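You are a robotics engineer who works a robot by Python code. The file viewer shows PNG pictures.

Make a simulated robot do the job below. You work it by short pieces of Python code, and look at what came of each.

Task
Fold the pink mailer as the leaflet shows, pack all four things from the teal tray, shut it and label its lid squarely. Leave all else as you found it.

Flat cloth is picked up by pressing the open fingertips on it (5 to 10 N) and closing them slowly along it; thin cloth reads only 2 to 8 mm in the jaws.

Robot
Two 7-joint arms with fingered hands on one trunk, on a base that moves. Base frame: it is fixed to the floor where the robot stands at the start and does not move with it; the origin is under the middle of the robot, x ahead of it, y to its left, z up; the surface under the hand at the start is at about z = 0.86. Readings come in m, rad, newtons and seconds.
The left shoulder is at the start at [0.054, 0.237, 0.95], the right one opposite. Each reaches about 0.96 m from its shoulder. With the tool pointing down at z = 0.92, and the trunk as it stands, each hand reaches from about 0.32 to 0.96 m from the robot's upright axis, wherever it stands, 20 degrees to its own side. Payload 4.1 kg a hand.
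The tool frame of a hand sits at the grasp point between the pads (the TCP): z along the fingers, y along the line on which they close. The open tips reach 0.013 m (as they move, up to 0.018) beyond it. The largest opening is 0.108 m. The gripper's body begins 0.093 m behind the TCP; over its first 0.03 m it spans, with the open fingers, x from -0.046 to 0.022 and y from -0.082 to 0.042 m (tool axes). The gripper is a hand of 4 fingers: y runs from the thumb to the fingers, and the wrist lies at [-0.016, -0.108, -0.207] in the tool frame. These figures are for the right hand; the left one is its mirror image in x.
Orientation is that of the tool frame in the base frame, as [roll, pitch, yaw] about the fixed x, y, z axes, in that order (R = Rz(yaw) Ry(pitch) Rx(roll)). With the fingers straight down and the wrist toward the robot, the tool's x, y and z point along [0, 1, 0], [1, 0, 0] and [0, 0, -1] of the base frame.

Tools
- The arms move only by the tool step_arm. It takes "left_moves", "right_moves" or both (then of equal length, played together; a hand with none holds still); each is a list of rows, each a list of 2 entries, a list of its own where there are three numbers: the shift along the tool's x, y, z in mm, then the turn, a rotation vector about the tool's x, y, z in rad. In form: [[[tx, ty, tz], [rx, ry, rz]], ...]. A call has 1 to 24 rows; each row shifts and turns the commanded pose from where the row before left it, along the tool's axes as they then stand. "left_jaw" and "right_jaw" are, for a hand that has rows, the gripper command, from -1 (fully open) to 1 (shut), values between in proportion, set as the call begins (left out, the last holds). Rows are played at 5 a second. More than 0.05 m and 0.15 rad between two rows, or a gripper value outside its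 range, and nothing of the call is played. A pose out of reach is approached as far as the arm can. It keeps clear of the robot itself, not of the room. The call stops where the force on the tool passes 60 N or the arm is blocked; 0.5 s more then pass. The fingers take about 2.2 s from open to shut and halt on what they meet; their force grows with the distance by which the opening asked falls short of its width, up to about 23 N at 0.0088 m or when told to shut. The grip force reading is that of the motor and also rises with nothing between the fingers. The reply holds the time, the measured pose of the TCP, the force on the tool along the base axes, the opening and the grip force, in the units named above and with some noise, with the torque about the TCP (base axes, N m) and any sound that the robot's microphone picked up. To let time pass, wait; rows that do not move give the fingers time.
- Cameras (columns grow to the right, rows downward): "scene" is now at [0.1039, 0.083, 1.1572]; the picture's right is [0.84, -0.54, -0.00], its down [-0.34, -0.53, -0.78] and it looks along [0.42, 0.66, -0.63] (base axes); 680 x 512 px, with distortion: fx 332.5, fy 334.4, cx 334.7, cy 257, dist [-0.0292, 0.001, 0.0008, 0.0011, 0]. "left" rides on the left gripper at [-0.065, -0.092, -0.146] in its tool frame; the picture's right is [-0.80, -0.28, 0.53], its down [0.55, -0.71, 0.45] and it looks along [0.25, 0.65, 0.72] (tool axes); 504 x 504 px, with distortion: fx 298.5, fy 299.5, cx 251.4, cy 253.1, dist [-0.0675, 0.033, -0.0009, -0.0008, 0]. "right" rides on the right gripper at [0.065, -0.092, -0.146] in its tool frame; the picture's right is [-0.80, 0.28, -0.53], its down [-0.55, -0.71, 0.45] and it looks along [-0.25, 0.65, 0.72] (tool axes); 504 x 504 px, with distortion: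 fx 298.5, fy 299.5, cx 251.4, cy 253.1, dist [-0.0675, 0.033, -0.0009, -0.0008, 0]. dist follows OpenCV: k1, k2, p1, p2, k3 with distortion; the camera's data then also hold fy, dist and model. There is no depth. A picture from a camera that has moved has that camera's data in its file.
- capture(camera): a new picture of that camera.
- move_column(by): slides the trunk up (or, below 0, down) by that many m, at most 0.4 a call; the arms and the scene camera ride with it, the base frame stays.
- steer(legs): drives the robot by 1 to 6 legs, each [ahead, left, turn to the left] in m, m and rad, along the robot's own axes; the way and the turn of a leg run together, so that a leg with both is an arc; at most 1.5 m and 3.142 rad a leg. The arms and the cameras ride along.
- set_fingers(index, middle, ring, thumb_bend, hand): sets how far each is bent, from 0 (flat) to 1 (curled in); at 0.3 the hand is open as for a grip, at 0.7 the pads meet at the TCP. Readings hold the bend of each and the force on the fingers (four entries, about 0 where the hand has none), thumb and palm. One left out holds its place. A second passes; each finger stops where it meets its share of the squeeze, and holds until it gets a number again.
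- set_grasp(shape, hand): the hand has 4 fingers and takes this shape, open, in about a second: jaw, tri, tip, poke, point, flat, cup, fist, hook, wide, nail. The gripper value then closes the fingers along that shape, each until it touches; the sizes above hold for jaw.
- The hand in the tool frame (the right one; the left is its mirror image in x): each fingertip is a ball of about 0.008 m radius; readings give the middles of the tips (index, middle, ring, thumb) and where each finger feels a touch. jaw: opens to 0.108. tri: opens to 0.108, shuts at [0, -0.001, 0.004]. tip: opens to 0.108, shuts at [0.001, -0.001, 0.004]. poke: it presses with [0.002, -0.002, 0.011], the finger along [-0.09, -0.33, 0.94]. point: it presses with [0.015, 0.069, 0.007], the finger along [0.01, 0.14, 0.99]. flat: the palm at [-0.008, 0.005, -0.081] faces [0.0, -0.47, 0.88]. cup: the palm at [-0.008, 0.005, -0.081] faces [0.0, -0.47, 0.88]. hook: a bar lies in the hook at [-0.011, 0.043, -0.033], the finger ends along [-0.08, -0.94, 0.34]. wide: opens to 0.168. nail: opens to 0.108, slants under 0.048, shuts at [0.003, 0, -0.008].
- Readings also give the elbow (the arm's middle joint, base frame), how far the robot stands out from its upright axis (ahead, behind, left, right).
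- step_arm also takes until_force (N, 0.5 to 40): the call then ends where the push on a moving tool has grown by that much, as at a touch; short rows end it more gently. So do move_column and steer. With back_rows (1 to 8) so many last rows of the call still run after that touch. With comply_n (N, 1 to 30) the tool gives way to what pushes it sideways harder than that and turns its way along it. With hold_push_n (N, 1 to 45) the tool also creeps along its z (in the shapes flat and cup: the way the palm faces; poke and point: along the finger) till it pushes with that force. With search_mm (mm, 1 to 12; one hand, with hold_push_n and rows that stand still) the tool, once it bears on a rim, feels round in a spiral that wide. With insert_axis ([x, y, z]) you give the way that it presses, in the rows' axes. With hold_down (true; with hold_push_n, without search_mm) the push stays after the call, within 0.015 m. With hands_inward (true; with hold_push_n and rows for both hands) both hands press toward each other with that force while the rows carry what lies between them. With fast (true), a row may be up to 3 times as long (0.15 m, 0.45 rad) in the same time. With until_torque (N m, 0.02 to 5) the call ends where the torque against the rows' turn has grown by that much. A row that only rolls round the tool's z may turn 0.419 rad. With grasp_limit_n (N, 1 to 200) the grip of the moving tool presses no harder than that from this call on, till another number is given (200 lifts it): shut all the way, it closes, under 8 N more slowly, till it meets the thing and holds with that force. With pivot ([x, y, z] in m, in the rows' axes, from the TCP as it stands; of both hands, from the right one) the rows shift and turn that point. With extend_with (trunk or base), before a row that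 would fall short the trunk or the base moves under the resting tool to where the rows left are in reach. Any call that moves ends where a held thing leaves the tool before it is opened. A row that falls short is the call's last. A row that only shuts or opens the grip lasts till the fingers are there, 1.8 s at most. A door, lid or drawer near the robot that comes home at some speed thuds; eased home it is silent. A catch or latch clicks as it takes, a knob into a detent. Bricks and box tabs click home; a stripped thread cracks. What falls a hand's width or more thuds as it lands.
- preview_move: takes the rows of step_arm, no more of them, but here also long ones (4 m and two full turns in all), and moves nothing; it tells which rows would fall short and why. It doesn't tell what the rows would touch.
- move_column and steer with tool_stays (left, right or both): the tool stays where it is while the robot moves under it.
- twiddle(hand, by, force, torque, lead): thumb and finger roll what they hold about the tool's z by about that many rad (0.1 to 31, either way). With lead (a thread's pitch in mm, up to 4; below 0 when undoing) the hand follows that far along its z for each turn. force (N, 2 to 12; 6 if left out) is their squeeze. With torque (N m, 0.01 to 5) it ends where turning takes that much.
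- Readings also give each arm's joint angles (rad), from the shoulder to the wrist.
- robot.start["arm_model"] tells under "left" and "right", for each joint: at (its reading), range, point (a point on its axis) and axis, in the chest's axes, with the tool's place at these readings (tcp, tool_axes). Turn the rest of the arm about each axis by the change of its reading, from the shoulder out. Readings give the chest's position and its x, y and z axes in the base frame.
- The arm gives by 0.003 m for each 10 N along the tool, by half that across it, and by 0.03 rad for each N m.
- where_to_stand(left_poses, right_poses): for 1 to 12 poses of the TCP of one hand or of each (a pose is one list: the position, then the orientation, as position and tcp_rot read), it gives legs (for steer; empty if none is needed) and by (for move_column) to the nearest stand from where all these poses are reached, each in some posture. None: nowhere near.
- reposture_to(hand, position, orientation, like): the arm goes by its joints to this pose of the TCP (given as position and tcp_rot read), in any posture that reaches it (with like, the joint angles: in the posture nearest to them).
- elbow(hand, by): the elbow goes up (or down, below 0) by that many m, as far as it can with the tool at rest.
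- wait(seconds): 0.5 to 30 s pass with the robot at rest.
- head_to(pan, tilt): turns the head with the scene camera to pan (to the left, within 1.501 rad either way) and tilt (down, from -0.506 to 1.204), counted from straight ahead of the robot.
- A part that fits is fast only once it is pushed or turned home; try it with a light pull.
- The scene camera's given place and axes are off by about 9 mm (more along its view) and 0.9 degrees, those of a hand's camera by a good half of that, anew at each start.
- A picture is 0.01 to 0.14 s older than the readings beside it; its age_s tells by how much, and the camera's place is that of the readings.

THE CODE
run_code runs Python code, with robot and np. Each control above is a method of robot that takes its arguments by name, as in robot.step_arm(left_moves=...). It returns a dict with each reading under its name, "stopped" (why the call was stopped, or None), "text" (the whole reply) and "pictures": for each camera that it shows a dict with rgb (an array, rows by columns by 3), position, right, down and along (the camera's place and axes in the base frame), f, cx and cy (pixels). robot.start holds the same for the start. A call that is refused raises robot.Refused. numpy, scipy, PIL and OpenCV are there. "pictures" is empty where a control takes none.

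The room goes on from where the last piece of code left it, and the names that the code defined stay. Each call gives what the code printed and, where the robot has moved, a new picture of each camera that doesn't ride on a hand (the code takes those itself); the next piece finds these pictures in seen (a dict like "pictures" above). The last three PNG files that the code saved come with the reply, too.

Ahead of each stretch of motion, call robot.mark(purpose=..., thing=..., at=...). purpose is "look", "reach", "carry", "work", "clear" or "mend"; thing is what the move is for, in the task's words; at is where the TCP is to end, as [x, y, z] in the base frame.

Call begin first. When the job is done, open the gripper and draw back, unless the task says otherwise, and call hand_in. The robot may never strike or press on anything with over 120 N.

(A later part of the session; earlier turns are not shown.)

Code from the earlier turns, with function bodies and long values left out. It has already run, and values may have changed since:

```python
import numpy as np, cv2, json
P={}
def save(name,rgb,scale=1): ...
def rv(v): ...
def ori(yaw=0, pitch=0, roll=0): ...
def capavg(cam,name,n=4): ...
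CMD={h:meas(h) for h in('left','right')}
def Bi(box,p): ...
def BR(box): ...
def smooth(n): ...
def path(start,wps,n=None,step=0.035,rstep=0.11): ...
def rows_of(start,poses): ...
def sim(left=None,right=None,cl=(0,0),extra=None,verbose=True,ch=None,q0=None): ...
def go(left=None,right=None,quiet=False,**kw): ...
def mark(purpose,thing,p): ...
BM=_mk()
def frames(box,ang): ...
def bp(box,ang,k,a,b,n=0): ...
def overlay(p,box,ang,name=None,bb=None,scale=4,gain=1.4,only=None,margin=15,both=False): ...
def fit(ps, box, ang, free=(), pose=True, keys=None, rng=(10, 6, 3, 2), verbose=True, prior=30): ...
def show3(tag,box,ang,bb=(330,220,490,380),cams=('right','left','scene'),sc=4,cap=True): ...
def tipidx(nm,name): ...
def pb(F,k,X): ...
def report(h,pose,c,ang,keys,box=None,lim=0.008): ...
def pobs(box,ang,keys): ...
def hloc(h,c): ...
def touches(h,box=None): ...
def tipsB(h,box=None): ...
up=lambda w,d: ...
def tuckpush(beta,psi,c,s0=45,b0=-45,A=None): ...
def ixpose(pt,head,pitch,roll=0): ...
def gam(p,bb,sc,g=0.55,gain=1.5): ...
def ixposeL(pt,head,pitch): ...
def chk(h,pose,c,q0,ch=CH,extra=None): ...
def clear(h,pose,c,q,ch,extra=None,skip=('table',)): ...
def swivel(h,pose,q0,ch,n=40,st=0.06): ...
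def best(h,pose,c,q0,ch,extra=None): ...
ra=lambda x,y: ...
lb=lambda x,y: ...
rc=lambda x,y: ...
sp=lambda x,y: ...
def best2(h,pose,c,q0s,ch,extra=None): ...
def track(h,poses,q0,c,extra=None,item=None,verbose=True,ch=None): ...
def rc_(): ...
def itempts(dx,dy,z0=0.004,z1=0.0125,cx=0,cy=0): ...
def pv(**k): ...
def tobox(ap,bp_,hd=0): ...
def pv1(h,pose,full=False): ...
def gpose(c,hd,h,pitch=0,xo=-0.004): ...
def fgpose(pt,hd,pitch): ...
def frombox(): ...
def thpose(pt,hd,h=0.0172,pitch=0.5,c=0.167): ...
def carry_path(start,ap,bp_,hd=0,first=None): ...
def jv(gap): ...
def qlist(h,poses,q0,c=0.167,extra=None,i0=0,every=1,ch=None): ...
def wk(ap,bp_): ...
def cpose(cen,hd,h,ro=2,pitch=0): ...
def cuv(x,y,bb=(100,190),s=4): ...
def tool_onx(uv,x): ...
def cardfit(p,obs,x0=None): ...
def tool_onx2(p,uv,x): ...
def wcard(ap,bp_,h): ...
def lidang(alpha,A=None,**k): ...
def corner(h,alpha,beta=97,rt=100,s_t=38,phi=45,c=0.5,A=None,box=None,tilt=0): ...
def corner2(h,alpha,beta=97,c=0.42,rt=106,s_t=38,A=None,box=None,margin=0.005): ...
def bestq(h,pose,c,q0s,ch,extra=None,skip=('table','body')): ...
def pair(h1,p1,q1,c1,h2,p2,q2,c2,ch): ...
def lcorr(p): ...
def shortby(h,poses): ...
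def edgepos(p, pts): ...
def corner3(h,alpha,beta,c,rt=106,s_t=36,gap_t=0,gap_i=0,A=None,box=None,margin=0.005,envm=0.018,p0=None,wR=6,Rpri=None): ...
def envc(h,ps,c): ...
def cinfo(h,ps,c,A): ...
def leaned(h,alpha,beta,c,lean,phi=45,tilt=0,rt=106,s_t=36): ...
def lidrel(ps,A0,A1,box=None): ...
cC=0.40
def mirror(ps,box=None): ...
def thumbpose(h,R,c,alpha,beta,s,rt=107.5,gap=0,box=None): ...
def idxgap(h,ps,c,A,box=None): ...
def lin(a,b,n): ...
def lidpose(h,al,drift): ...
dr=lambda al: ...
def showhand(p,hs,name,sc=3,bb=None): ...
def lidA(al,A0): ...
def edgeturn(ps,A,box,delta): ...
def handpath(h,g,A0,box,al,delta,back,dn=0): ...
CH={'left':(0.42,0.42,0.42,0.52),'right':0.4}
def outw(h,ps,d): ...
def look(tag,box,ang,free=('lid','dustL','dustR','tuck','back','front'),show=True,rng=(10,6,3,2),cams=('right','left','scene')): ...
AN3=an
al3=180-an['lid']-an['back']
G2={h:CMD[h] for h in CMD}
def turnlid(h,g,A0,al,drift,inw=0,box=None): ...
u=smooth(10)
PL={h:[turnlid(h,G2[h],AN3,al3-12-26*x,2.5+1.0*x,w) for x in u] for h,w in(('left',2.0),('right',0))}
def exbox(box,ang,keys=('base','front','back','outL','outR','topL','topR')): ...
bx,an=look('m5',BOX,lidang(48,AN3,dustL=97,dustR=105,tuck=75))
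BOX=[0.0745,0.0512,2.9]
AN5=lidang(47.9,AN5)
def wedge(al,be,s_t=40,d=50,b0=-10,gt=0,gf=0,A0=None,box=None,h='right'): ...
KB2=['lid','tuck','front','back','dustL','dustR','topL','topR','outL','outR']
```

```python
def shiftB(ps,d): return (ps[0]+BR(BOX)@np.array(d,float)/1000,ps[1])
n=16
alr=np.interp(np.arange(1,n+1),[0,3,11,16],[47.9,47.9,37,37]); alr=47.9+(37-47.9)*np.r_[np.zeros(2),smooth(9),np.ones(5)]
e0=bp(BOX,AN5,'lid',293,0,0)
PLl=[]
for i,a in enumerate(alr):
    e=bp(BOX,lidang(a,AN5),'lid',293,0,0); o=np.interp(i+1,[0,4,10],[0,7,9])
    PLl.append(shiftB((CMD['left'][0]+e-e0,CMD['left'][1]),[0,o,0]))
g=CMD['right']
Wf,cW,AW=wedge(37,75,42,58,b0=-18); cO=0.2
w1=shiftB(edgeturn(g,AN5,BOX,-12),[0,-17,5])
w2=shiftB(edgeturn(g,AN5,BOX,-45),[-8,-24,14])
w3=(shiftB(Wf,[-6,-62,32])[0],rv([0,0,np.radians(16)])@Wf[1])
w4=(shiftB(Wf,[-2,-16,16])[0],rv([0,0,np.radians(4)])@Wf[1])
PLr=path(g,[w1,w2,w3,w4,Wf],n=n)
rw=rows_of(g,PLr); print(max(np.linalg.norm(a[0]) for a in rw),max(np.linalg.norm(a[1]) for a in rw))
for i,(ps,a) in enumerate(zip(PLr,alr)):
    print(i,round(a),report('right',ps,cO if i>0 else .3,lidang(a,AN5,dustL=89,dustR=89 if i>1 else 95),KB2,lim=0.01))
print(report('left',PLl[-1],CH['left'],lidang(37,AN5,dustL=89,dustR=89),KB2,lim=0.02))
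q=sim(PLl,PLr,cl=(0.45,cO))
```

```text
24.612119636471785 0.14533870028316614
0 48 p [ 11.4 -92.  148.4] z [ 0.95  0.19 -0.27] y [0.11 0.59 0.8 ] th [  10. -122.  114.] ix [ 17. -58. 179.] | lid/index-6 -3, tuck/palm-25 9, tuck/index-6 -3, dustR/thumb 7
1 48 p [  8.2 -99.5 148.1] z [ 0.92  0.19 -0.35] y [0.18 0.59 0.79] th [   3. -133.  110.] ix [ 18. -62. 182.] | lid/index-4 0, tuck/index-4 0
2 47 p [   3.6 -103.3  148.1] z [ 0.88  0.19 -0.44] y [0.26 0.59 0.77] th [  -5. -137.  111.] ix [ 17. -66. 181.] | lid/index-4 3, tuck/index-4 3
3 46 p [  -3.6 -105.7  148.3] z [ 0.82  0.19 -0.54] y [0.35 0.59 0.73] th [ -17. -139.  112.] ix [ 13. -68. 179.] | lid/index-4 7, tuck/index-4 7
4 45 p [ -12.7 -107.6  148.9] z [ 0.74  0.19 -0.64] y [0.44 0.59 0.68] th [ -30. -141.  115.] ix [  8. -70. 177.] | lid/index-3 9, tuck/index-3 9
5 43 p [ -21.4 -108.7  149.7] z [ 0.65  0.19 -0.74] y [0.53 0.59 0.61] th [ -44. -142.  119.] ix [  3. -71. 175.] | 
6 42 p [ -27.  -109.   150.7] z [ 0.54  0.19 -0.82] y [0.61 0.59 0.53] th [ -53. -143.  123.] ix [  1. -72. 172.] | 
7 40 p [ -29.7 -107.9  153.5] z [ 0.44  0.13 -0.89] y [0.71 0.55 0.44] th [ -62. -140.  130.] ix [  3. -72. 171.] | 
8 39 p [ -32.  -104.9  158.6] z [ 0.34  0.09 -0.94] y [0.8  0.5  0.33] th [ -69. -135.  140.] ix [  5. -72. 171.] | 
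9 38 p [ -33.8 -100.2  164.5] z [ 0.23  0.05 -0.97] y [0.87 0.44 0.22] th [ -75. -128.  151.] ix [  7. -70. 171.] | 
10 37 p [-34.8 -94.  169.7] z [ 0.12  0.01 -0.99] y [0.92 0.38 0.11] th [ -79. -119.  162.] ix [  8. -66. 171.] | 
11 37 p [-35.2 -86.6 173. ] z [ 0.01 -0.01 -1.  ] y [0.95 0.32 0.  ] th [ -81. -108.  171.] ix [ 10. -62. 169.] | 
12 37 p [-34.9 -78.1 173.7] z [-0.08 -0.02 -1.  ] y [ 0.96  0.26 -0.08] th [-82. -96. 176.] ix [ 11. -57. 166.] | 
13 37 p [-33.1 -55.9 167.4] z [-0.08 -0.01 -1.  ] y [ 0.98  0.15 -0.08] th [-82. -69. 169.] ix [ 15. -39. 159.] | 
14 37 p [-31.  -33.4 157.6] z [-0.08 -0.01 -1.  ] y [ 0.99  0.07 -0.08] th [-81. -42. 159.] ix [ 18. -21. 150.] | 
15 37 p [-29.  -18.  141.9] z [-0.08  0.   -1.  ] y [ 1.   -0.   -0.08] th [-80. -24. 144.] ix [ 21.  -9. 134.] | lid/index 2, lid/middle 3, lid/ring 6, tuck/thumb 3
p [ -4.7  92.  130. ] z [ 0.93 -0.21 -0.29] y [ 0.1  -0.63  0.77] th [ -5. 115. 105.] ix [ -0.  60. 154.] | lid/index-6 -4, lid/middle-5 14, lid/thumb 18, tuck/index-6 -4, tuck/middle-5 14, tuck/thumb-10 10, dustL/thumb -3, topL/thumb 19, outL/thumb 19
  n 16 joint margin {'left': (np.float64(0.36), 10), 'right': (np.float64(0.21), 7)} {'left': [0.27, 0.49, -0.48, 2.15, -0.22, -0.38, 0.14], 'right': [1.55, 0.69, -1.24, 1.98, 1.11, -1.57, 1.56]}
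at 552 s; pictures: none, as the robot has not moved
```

```python
n=19
alr=47.9+(37-47.9)*np.r_[np.zeros(2),smooth(10),np.ones(n-12)]
PLl=[]
for i,a in enumerate(alr):
    e=bp(BOX,lidang(a,AN5),'lid',293,0,0); o=np.interp(i+1,[0,4,10],[0,4,6]); dz=np.interp(i+1,[0,2],[0,-2.5])
    PLl.append(shiftB((CMD['left'][0]+e-e0,CMD['left'][1]),[0,o,dz]))
Wf,cW,AW=wedge(37,75,42,58,b0=-18)
PLr=path(g,[w1,w2,w3,w4,Wf],n=n)
print(report('left',PLl[-1],0.3,lidang(37,AN5,dustL=89,dustR=89),KB2,lim=0.02))
q=sim(PLl,PLr,cl=(0.3,cO))
nx=[wedge(a,b,41,57,b0=-18)[0] for a,b in((35,82),(33,90),(31,98),(26,99),(21,99),(10,99))]
sim(None,nx,cl=(0.3,0.4),q0=q)
print(pv(left=PLl,right=PLr))
```

```text
p [ -4.7  89.  127.5] z [ 0.93 -0.21 -0.29] y [ 0.1  -0.63  0.77] th [ -5. 121.  94.] ix [  1.  53. 156.] | lid/index-6 -5, lid/middle-4 14, tuck/palm-25 19, tuck/index-6 -5, tuck/middle-4 14, tuck/thumb-11 11, dustL/thumb 2, topL/thumb 9, outL/thumb 9
  n 19 joint margin {'left': (np.float64(0.36), 11), 'right': (np.float64(0.21), 8)} {'left': [0.27, 0.48, -0.48, 2.15, -0.24, -0.38, 0.15], 'right': [1.55, 0.69, -1.25, 1.98, 1.11, -1.56, 1.56]}
   
  n 6 joint margin {'right': (np.float64(0.3), 5)} {'right': [1.41, 0.65, -1.64, 2.21, 0.15, -1.69, 1.94]}
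   hands 40@0 index/index
every row is in reach
True
at 552 s; pictures: scene
```

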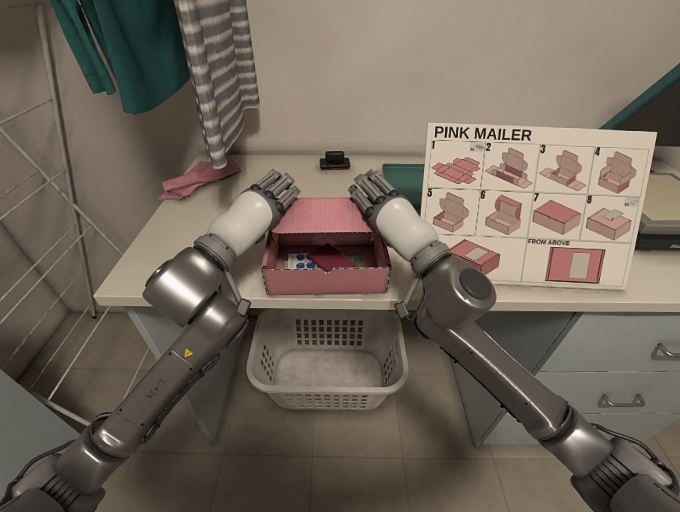

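```python
PLl=[]
for i,a in enumerate(alr):
    e=bp(BOX,lidang(a,AN5),'lid',293,0,0); o=np.interp(i+1,[0,4,10],[0,6,12]); dz=np.interp(i+1,[0,2],[0,-1.5])
    PLl.append(shiftB((CMD['left'][0]+e-e0,CMD['left'][1]),[0,o,dz]))
mark('reach','tuck flap of the pink mailer',Wf[0])
r=go(PLl,PLr,left_jaw=2*0.35-1,right_jaw=2*cO-1)
for h in('left','right'): print(h,tipsB(h),touches(h))
bx,an=look('m6',BOX,lidang(37,AN5,dustL=89,dustR=89),free=('lid','tuck','back','front'))
```

```text
t 556.5 stopped None ["left joints allow a turn about the tool's z of: [4.712, -0.524]", "right joints allow a turn about the tool's z of: [2.269, -2.967]"]
   left [ 64.8 145.4 128.1] err [-0.2 -0.5 -0.4] [-0.3  0.6  0.2] F [-0.1  0.7  2.2] M [-0.03  0.06  0.03] gap 0.0717 ff [1.7, 0.1, 0.0, 0.0, 0.0, 0.0] q [0.26, 0.46, -0.46, 2.17, -0.16, -0.4, 0.07]
   right [ 46.3  32.8 141.6] err [-0.1  1.  -0.3] [ 0.  -0.1  0. ] F [0.1 0.4 0.4] M [0. 0. 0.] gap 0.0861 ff [0.1, 0.0, 0.0, 0.1, 0.0, 0.0] q [1.49, 0.66, -1.16, 2.0, 1.06, -1.64, 1.53]
left [[1.1, 61.8, 155.5], [6.4, 75.8, 165.2], [10.5, 88.6, 176.4], [-5.3, 124.0, 96.9]] [[-35.3, 62.5, 162.7], None, None, None]
right [[20.6, -9.3, 133.3], [20.1, -26.9, 133.0], [22.7, -43.2, 137.5], [-80.6, -23.0, 143.1]] []
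fit box [0.0746, 0.0475, 2.7312] {'lid': np.float64(59.0), 'tuck': np.float64(71.3), 'back': np.float64(85.3), 'front': np.float64(85.7)} n [57, 69, 186] med 0.48 {'lid': 46, 'tuck': 37, 'back': 14, 'front': 49}
alpha 35.7
at 556 s; pictures: scene, r.png, l.png, s.png
```

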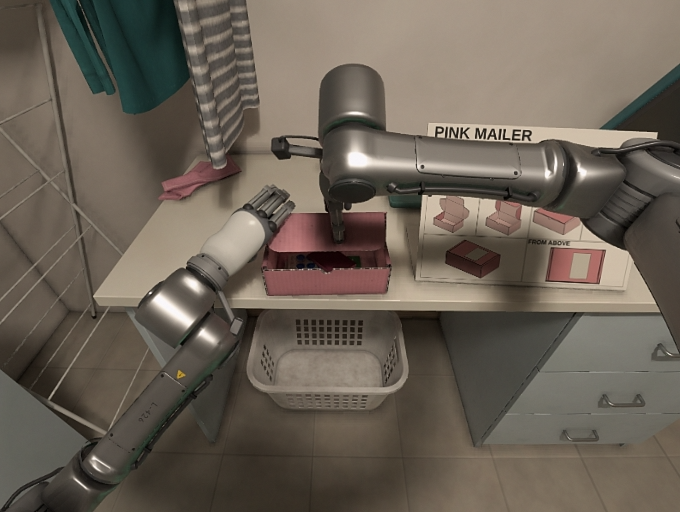

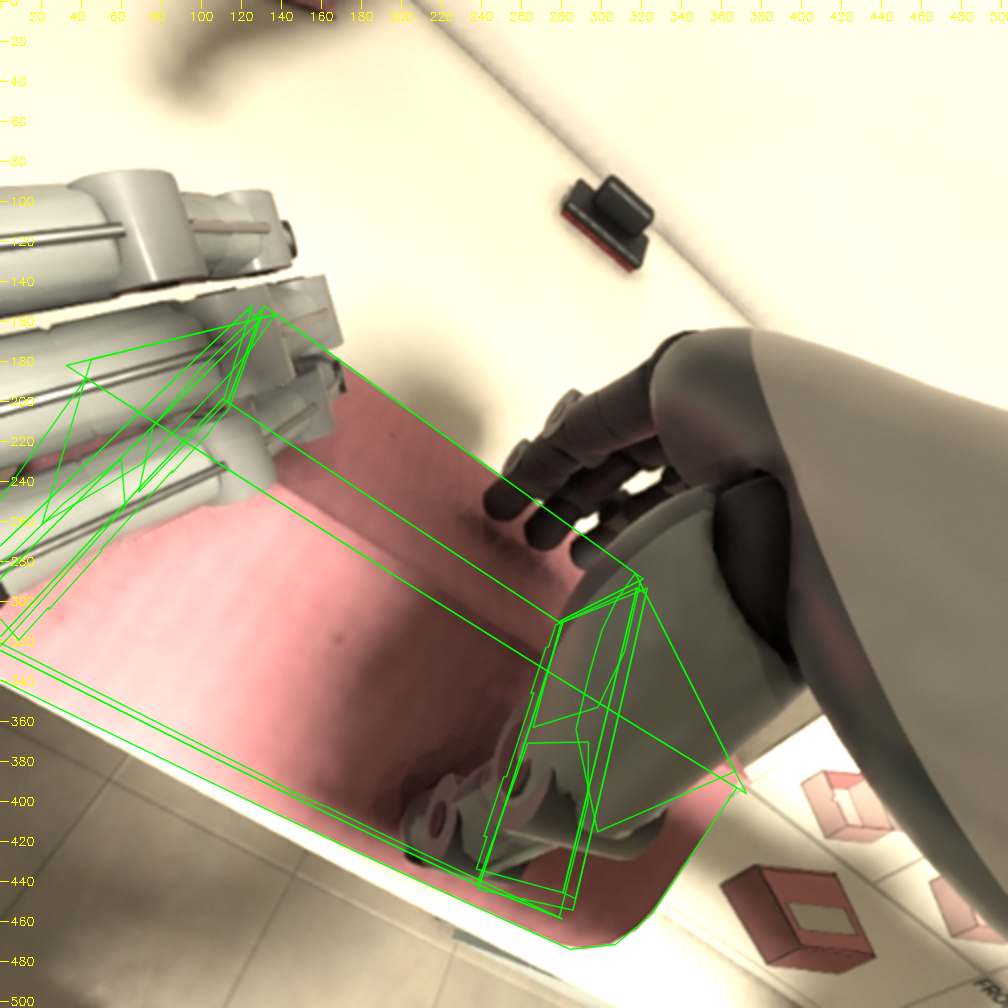

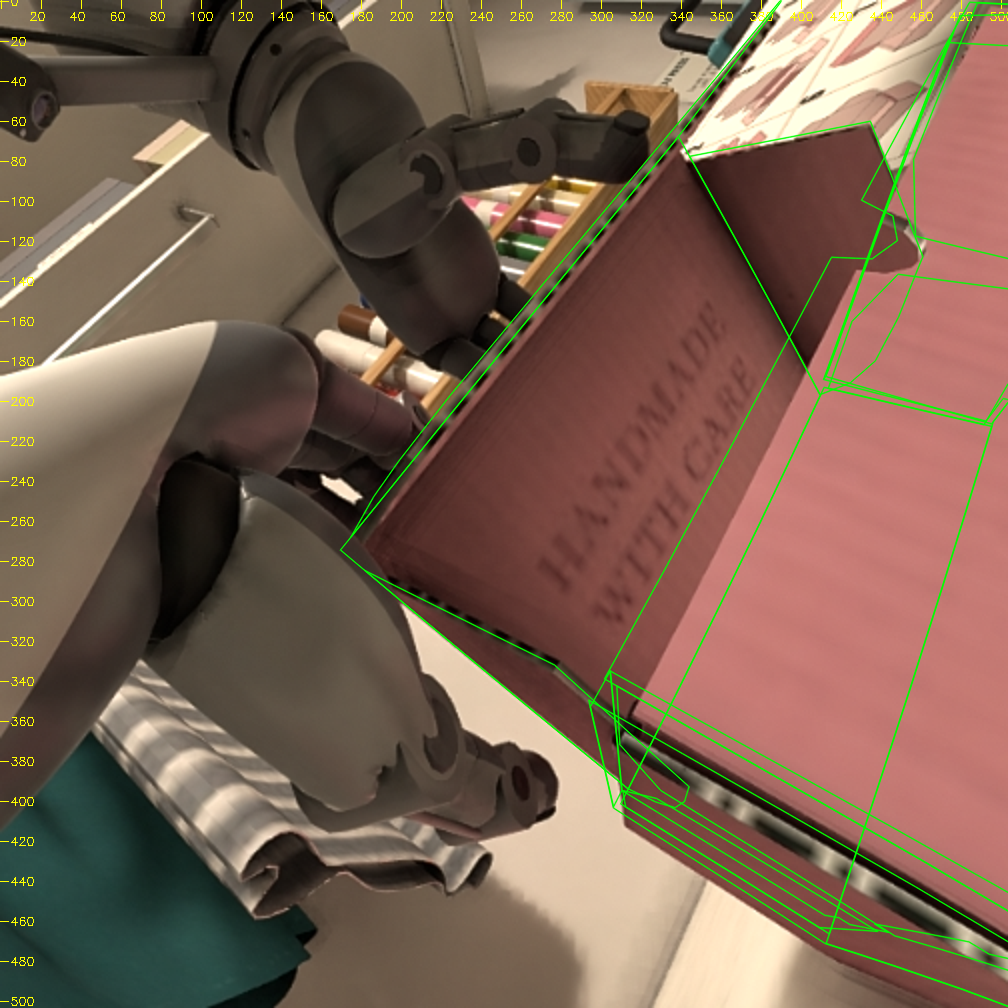

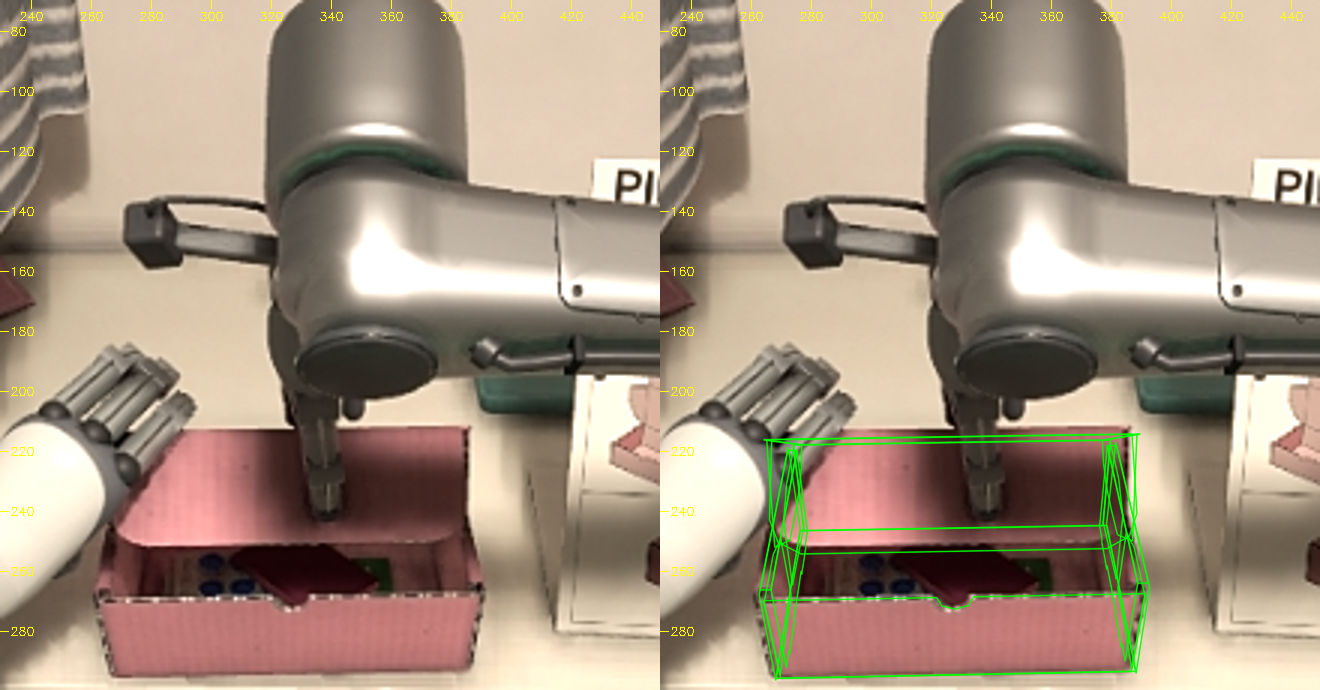

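```python
AN5=dict(AN5,back=85.6)
steps=[wedge(35.5,83,41,57,b0=-18),wedge(33.5,92,40,56,b0=-18),wedge(31,100,39,55,b0=-18)]
print([s[1] for s in steps])
mark('work','tuck flap of the pink mailer',steps[-1][0][0])
for ps,c,A in steps[:2]:
    r=go(None,lin(CMD['right'],ps,2),right_jaw=2*c-1)
    print(tipsB('right'),touches('right'))
    if r['stopped']: break
for c in('right','left','scene'): capavg(c,c[0]+'_m7')
bx,an=fit([P['r_m7'],P['s_m7']],BOX,A,free=('lid','tuck')); print(180-an['lid']-an['back'])
show3('m7',bx,an,bb=(230,130,450,300),sc=3,cap=False)
```

```text
[0.344, 0.396, 0.446]
t 557.5 stopped None ["right joints allow a turn about the tool's z of: [2.269, -4.014]"]
   right [ 46.3  33.5 138.1] err [-0.3  1.7  1. ] [ 0.3 -0.1 -0.1] F [ 0.3 -0.9  1.7] M [-0.01 -0.03 -0.04] gap 0.0724 ff [1.1, 1.2, 0.0, 0.0, 1.4, 0.0] q [1.47, 0.67, -1.19, 2.05, 0.96, -1.63, 1.58]
[[14.7, -8.4, 133.8], [15.1, -26.3, 135.2], [12.0, -43.1, 138.6], [-71.0, -20.1, 134.7]] [[10.3, -8.2, 128.2], [14.4, -25.0, 126.3], None, [-65.1, -20.3, 129.1]]
t 558.4 stopped None ["right joints allow a turn about the tool's z of: [2.094, -4.363]"]
   right [ 46.4  32.3 133.1] err [0.1 0.6 1.6] [-0.2 -0.3  0. ] F [ 0.9 -0.7  3.4] M [-0.01 -0.13 -0.02] gap 0.063 ff [1.6, 2.2, 0.1, 0.1, 1.9, 0.0] q [1.45, 0.67, -1.23, 2.1, 0.83, -1.64, 1.62]
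[[11.3, -8.8, 132.4], [11.3, -27.0, 132.3], [6.6, -44.6, 136.3], [-66.2, -21.8, 126.7]] [[7.8, -8.3, 127.6], [11.2, -24.1, 125.0], None, [-60.2, -22.0, 122.7]]
fit box [0.0734, 0.05, 2.6013] {'lid': np.float64(59.0), 'tuck': np.float64(95.7)} n [130, 201] med 0.49 {'lid': 25, 'tuck': 19}
35.42496711914396
at 559 s; pictures: scene, r.png, l.png, s.png
```

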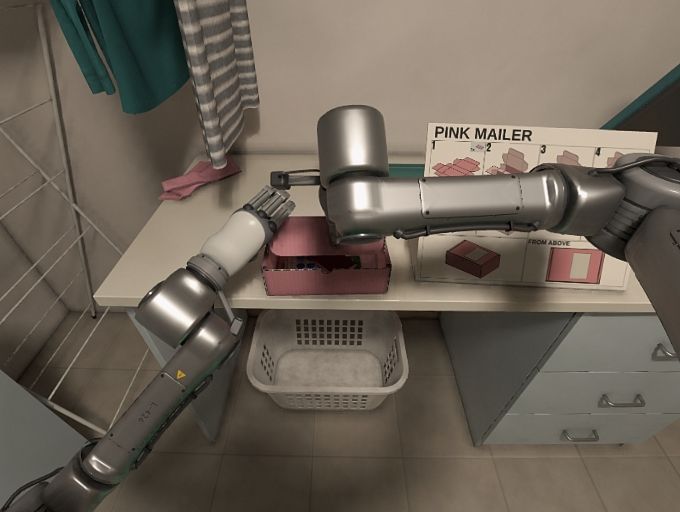

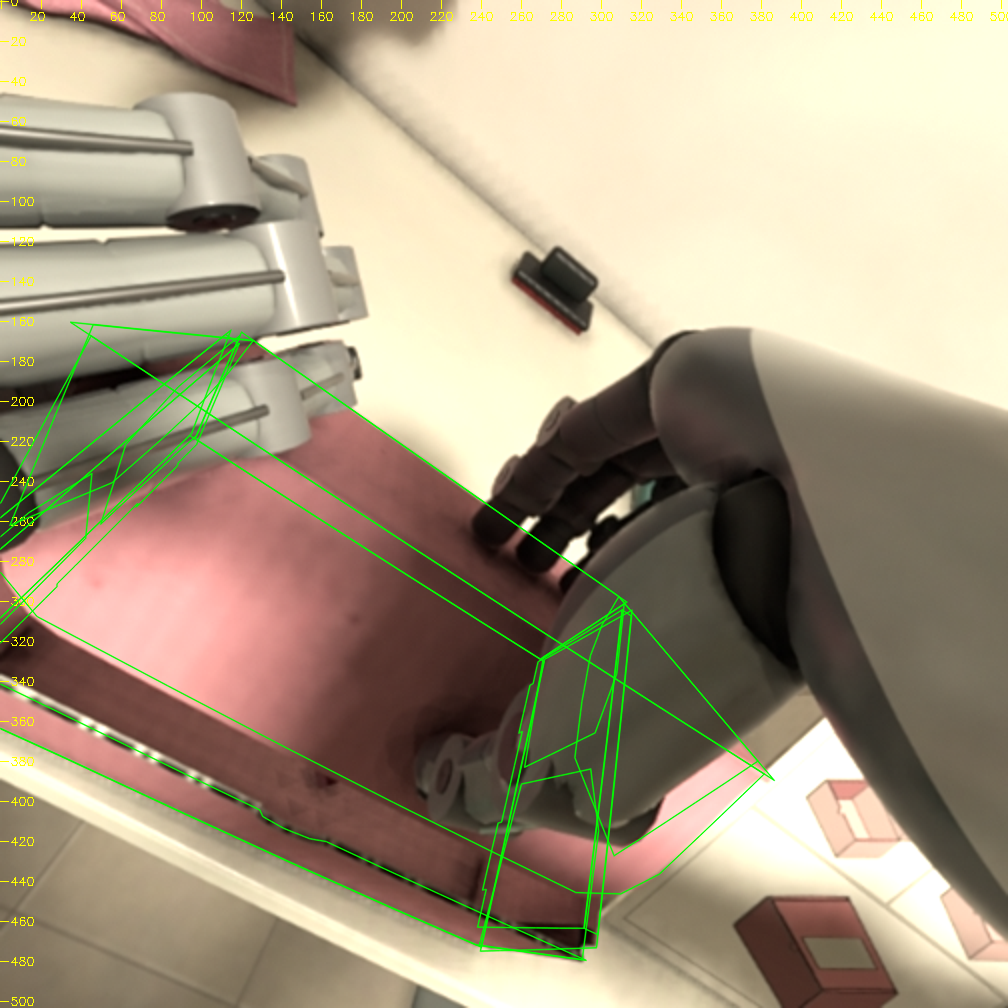

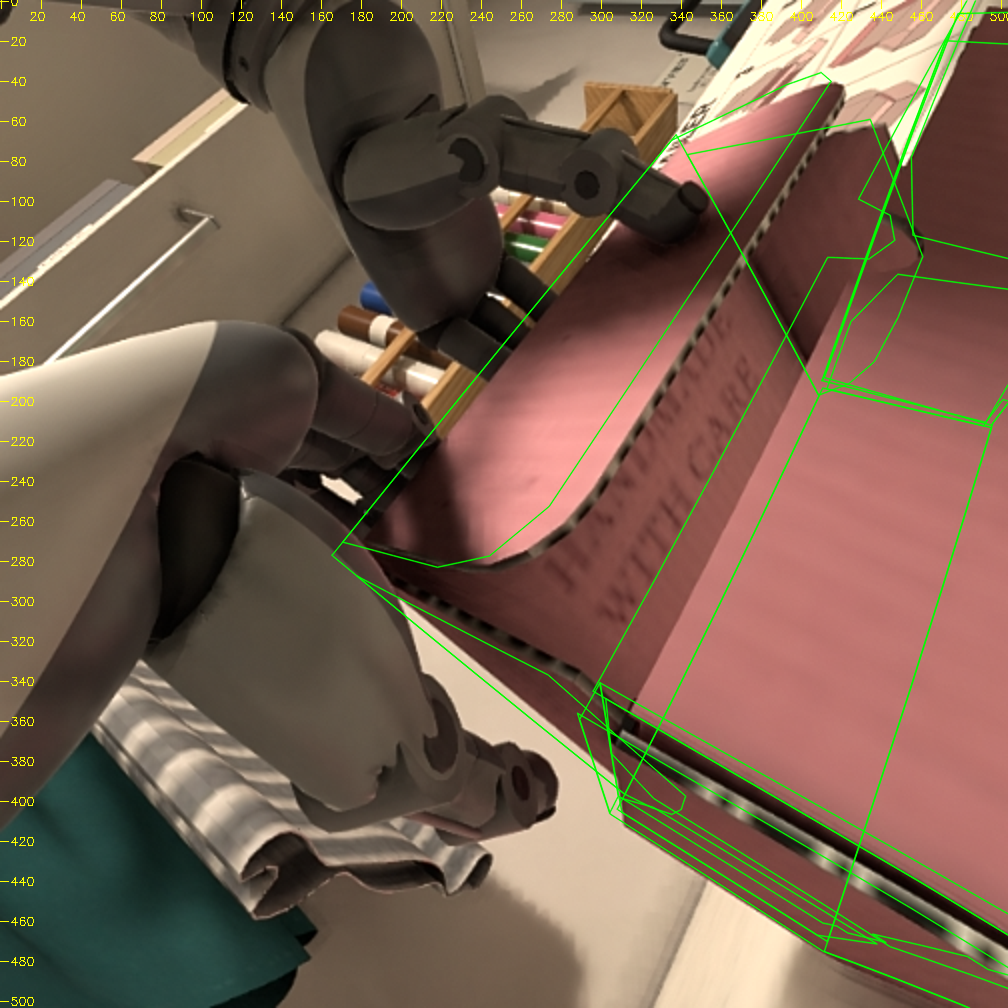

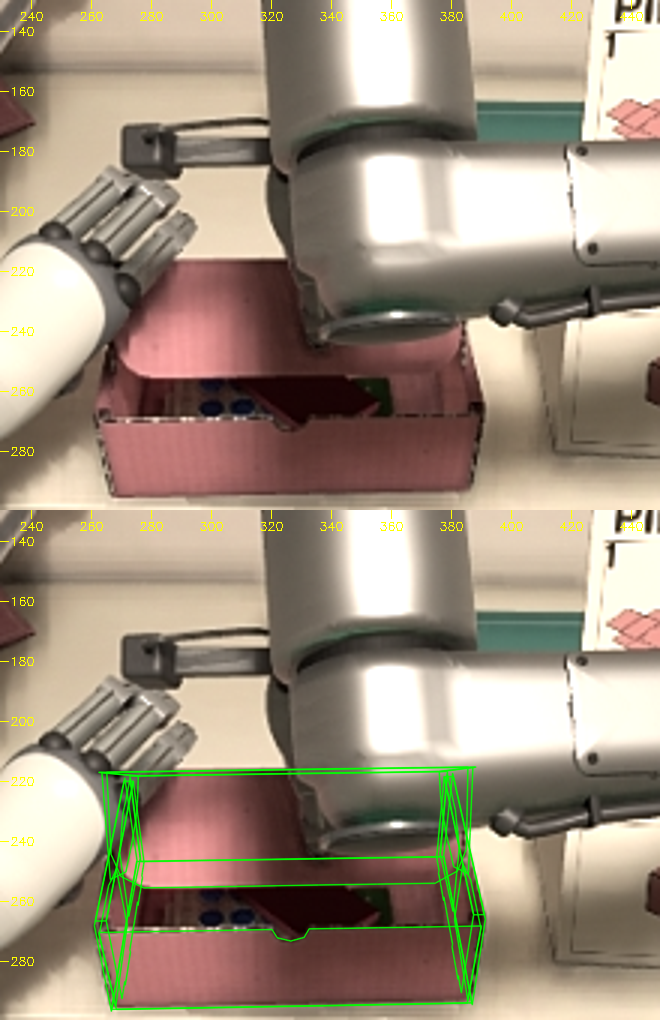

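```python
ps3,c3,A3=steps[2]
PR=lin(CMD['right'],ps3,2)+[lidrel(ps3,A3,lidang(a,A3)) for a in (28.5,26,23.5,22,21)]
print(report('right',PR[-1],c3,lidang(21,A3),KB2,lim=0.015))
r=go(None,PR,right_jaw=2*c3-1)
print(tipsB('right'),touches('right'))
for c in('right','left','scene'): capavg(c,c[0]+'_m8')
bx,an=fit([P['r_m8'],P['s_m8']],BOX,lidang(22,A3,tuck=103),free=('lid','tuck')); print(180-an['lid']-an['back'])
show3('m8',bx,an,bb=(230,130,450,300),sc=3,cap=False)
```

```text
p [-36.8 -18.  105.8] z [ 0.36 -0.   -0.93] y [ 0.93 -0.    0.36] th [-71. -22.  90.] ix [ -0.  -9. 115.] | lid/index -1, lid/middle -0, lid/ring 3, tuck/thumb -1, front/thumb 8
t 560.5 stopped None ["right joints allow a turn about the tool's z of: [1.047, -1.571]"]
   right [ 38.3  32.6 107.3] err [-0.4  1.2  1.5] [ 0.3 -0.   0.1] F [-1.6  0.6  2.1] M [ 0.    0.01 -0.02] gap 0.0588 ff [0.1, 1.1, 0.7, 0.0, 1.3, 0.0] q [1.38, 0.67, -1.39, 2.21, 0.42, -1.68, 1.76]
[[0.0, -8.2, 117.0], [-0.5, -26.6, 116.0], [-7.5, -44.3, 118.1], [-71.4, -21.0, 91.4]] [None, [0.7, -24.1, 109.2], [-9.6, -43.5, 112.4], [-64.5, -21.1, 89.6]]
fit box [0.0736, 0.0485, 2.7128] {'lid': np.float64(72.3), 'tuck': np.float64(99.6)} n [170, 112] med 0.47 {'lid': 49, 'tuck': 10}
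22.113904106639325
at 561 s; pictures: scene, r.png, l.png, s.png
```

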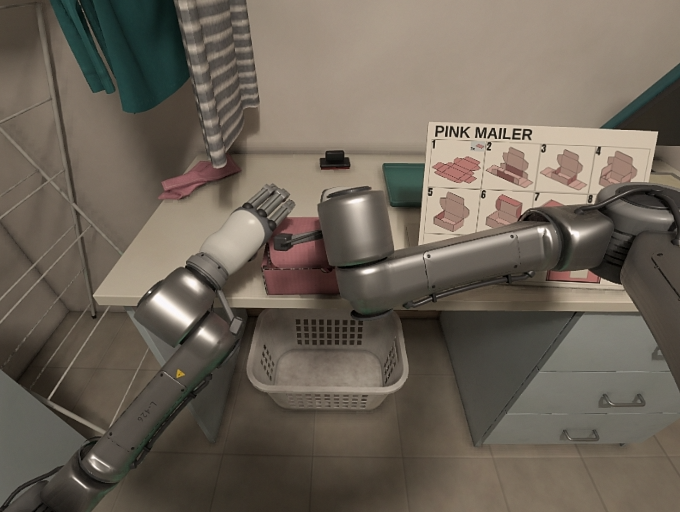

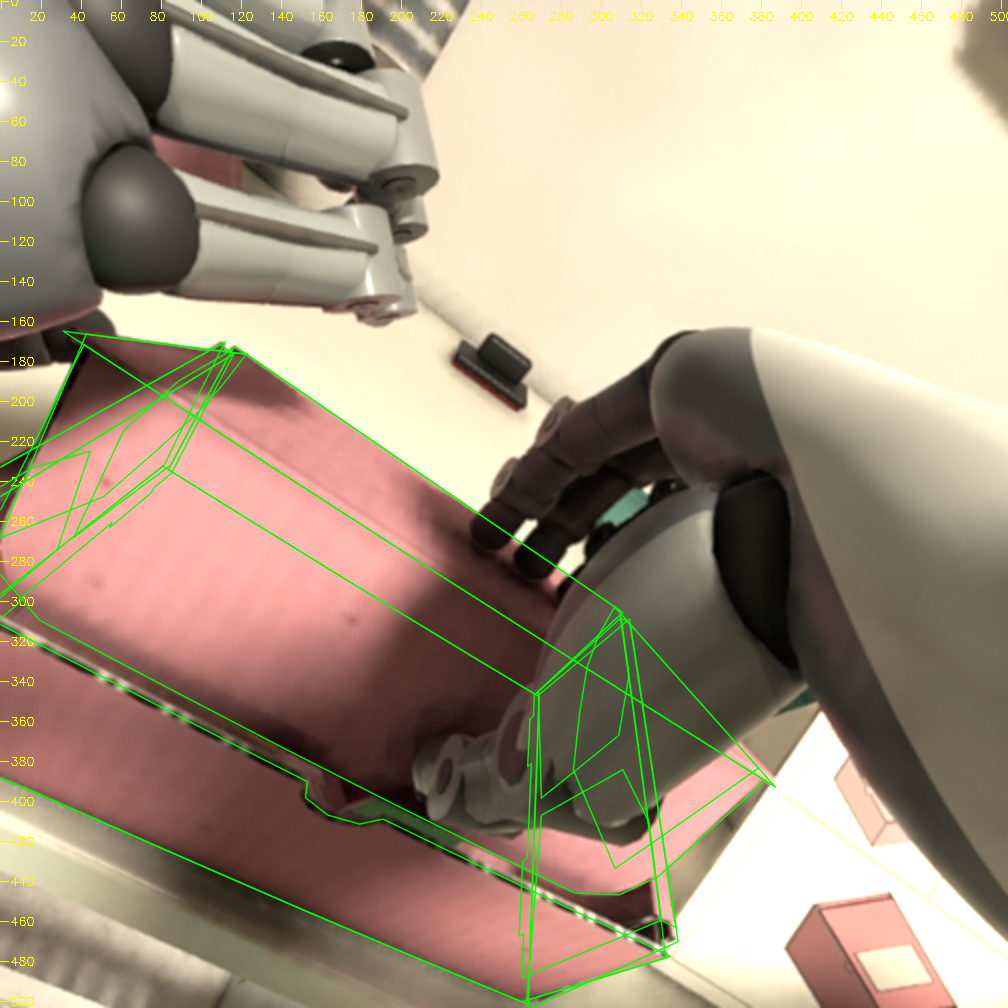

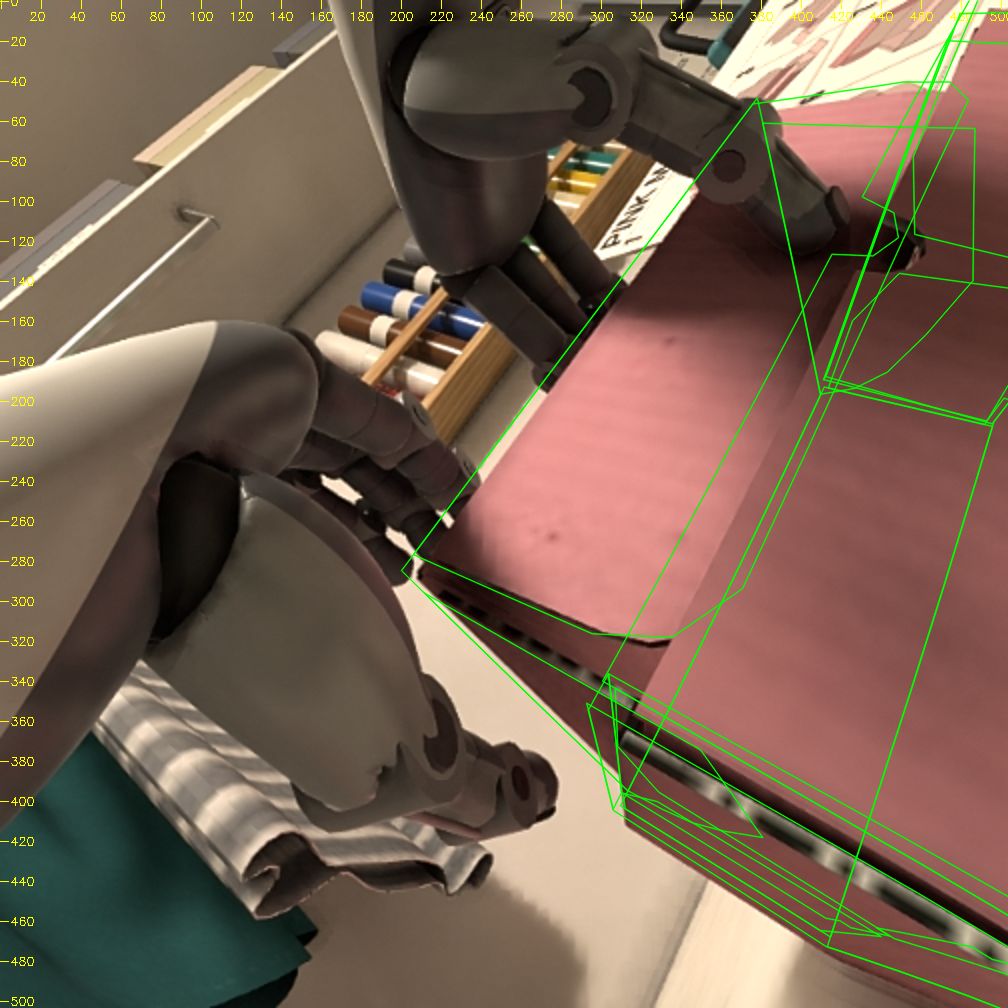

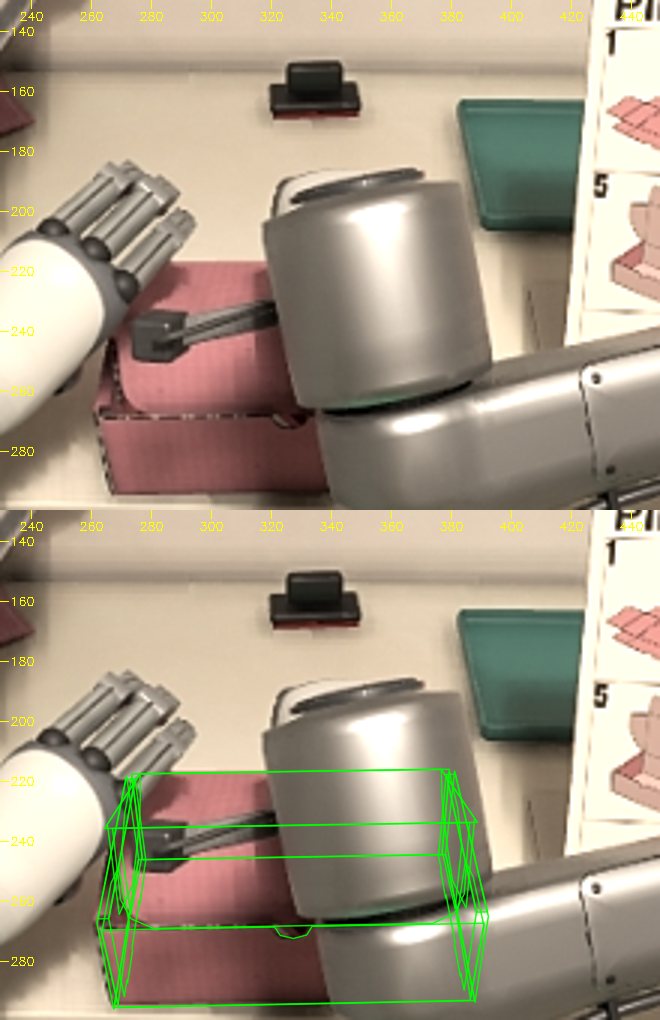

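```python
def fingerpose(al,pitch,d,c,b0=-18,yaw=0,box=None,A0=None,gap=0):
    box=box or BOX; A=lidang(al,A0 or A3); R=BR(box)@ori(yaw,pitch); L_,rad,nm=hloc('right',c); f=L_[tipidx(nm,'middle')]
    Pf=bp(box,A,'lid',293-d,b0-10,-9.3-gap); return (Pf-R@f,R),A
PR=[]
for al,pt,d in((20,17.5,55),(17,12,54),(13,6,52),(9,0,51),(5,-4,50),(2,-6,50),(0,-7,50),(-2,-7,50)):
    ps,A=fingerpose(al,pt,d,c3); PR.append(ps)
    # tuck resting on the front wall's top edge or with its tip on the wall
    be=next(b for b in np.arange(70,110,0.5) if all(pb(frames(BOX,A),'front',bp(BOX,dict(A,tuck=b),'tuck',293+s,50))[2]>2 or bp(BOX,dict(A,tuck=b),'tuck',293+s,50)[2]>0.076 for s in range(5,68,2)))
    print(al,be,report('right',ps,c3,dict(A,tuck=be),KB2,lim=0.012))
q=sim(None,PR,cl=(0.35,c3)); print(pv(right=PR))
print([j['range'] for j in robot.start['arm_model']['right']['joints']] if 'joints' in robot.start['arm_model']['right'] else robot.start['arm_model']['right'].keys())
```

```text
20 91.5 p [-38.1 -18.  106.5] z [ 0.3   0.   -0.95] y [0.95 0.   0.3 ] th [-73. -22.  93.] ix [ -1.  -9. 114.] | lid/index -1, lid/middle -0, lid/ring 3, tuck/thumb -3, front/thumb 9
17 91.0 p [-41.6 -18.  106.2] z [ 0.21  0.   -0.98] y [0.98 0.   0.21] th [-78. -22.  96.] ix [ -4.  -9. 110.] | lid/index -1, lid/middle -0, lid/ring 3, tuck/thumb 3, front/thumb 11
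13 90.0 p [-46.  -18.  104.7] z [ 0.1  -0.   -0.99] y [0.99 0.   0.1 ] th [-83. -22.  98.] ix [ -8.  -9. 105.] | lid/index -1, lid/middle -0, lid/ring 3, tuck/thumb 10
9 88.5 p [-48.6 -18.  102.6] z [ 0.  0. -1.] y [1. 0. 0.] th [-86. -22. 100.] ix [-11.  -9.  99.] | lid/index -0, lid/middle -0, lid/ring 4
5 86.5 p [-50.7 -18.   98.9] z [-0.07 -0.   -1.  ] y [ 1.    0.   -0.07] th [-89. -22.  99.] ix [-14.  -9.  92.] | lid/index -0, lid/middle -0, lid/ring 4
2 84.5 p [-51.2 -18.   95.3] z [-0.1   0.   -0.99] y [ 0.99  0.   -0.1 ] th [-89. -22.  97.] ix [-14.  -9.  87.] | lid/index -0, lid/middle -0, lid/ring 4
0 82.5 p [-51.5 -18.   92.7] z [-0.12 -0.   -0.99] y [ 0.99 -0.   -0.12] th [-89. -22.  95.] ix [-15.  -9.  84.] | lid/index -0, lid/middle -0, lid/ring 4, front/thumb 12
-2 81.0 p [-51.7 -18.   89.4] z [-0.12 -0.   -0.99] y [ 0.99 -0.   -0.12] th [-90. -22.  92.] ix [-15.  -9.  81.] | lid/index -0, lid/middle -0, lid/ring 4, front/thumb 9
  n 8 joint margin {'right': (np.float64(0.32), 0)} {'right': [1.49, 0.68, -1.3, 2.05, 1.06, -1.55, 1.63]}
   
every row is in reach
True
dict_keys(['at', 'range', 'point', 'axis', 'slides', 'tcp', 'tool_axes'])
at 561 s; pictures: scene
```

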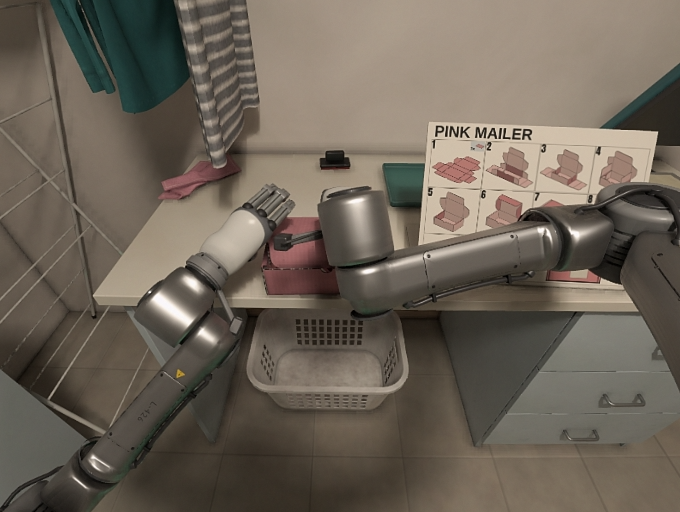

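```python
c4=0.41; PR=[]
for al,pt,d in((20,17.5,57),(17,12,57),(13,6,57),(9,0,57.5),(5.5,-4,58),(2.5,-6,58),(0.5,-7,58),(-1,-7,58)):
    PR.append(fingerpose(al,pt,d,c4)[0])
mark('work','lid of the pink mailer',PR[-1][0])
r=go(None,PR+[PR[-1]]*2,right_jaw=2*c4-1)
print(tipsB('right'),touches('right'))
for c in('right','left','scene'): capavg(c,c[0]+'_m9')
bx,an=fit([P['r_m9'],P['s_m9']],BOX,lidang(0,A3,tuck=82),free=('lid','front','back')); print(180-an['lid']-an['back'])
save('r',P['r_m9']['rgb'],2); save('l',P['l_m9']['rgb'],2); overlay(P['s_m9'],bx,an,'s',scale=4,bb=(240,180,420,310),both=True)
```

```text
t 562.7 stopped None ["right joints allow a turn about the tool's z of: [2.269, -4.014]"]
   right [30.1 32.4 92.6] err [0.2 1.5 1.2] [0.2 0.  0. ] F [-0.1  0.5  2.9] M [ 0.05 -0.12  0.02] gap 0.0633 ff [2.7, 0.0, 0.1, 0.0, 0.0, 0.0] q [1.41, 0.65, -1.2, 2.03, 1.01, -1.62, 1.57]
[[-6.6, -7.3, 83.9], [-6.8, -25.0, 83.9], [-10.0, -43.8, 87.7], [-85.1, -20.8, 94.2]] [[-5.3, -3.5, 74.3], None, None, None]
fit box [0.0735, 0.05, 2.7536] {'lid': np.float64(93.6), 'front': np.float64(84.7), 'back': np.float64(88.5)} n [114, 200] med 0.25 {'lid': 15, 'front': 96, 'back': 12}
-2.146163033600331
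at 563 s; pictures: scene, r.png, l.png, s.png
```

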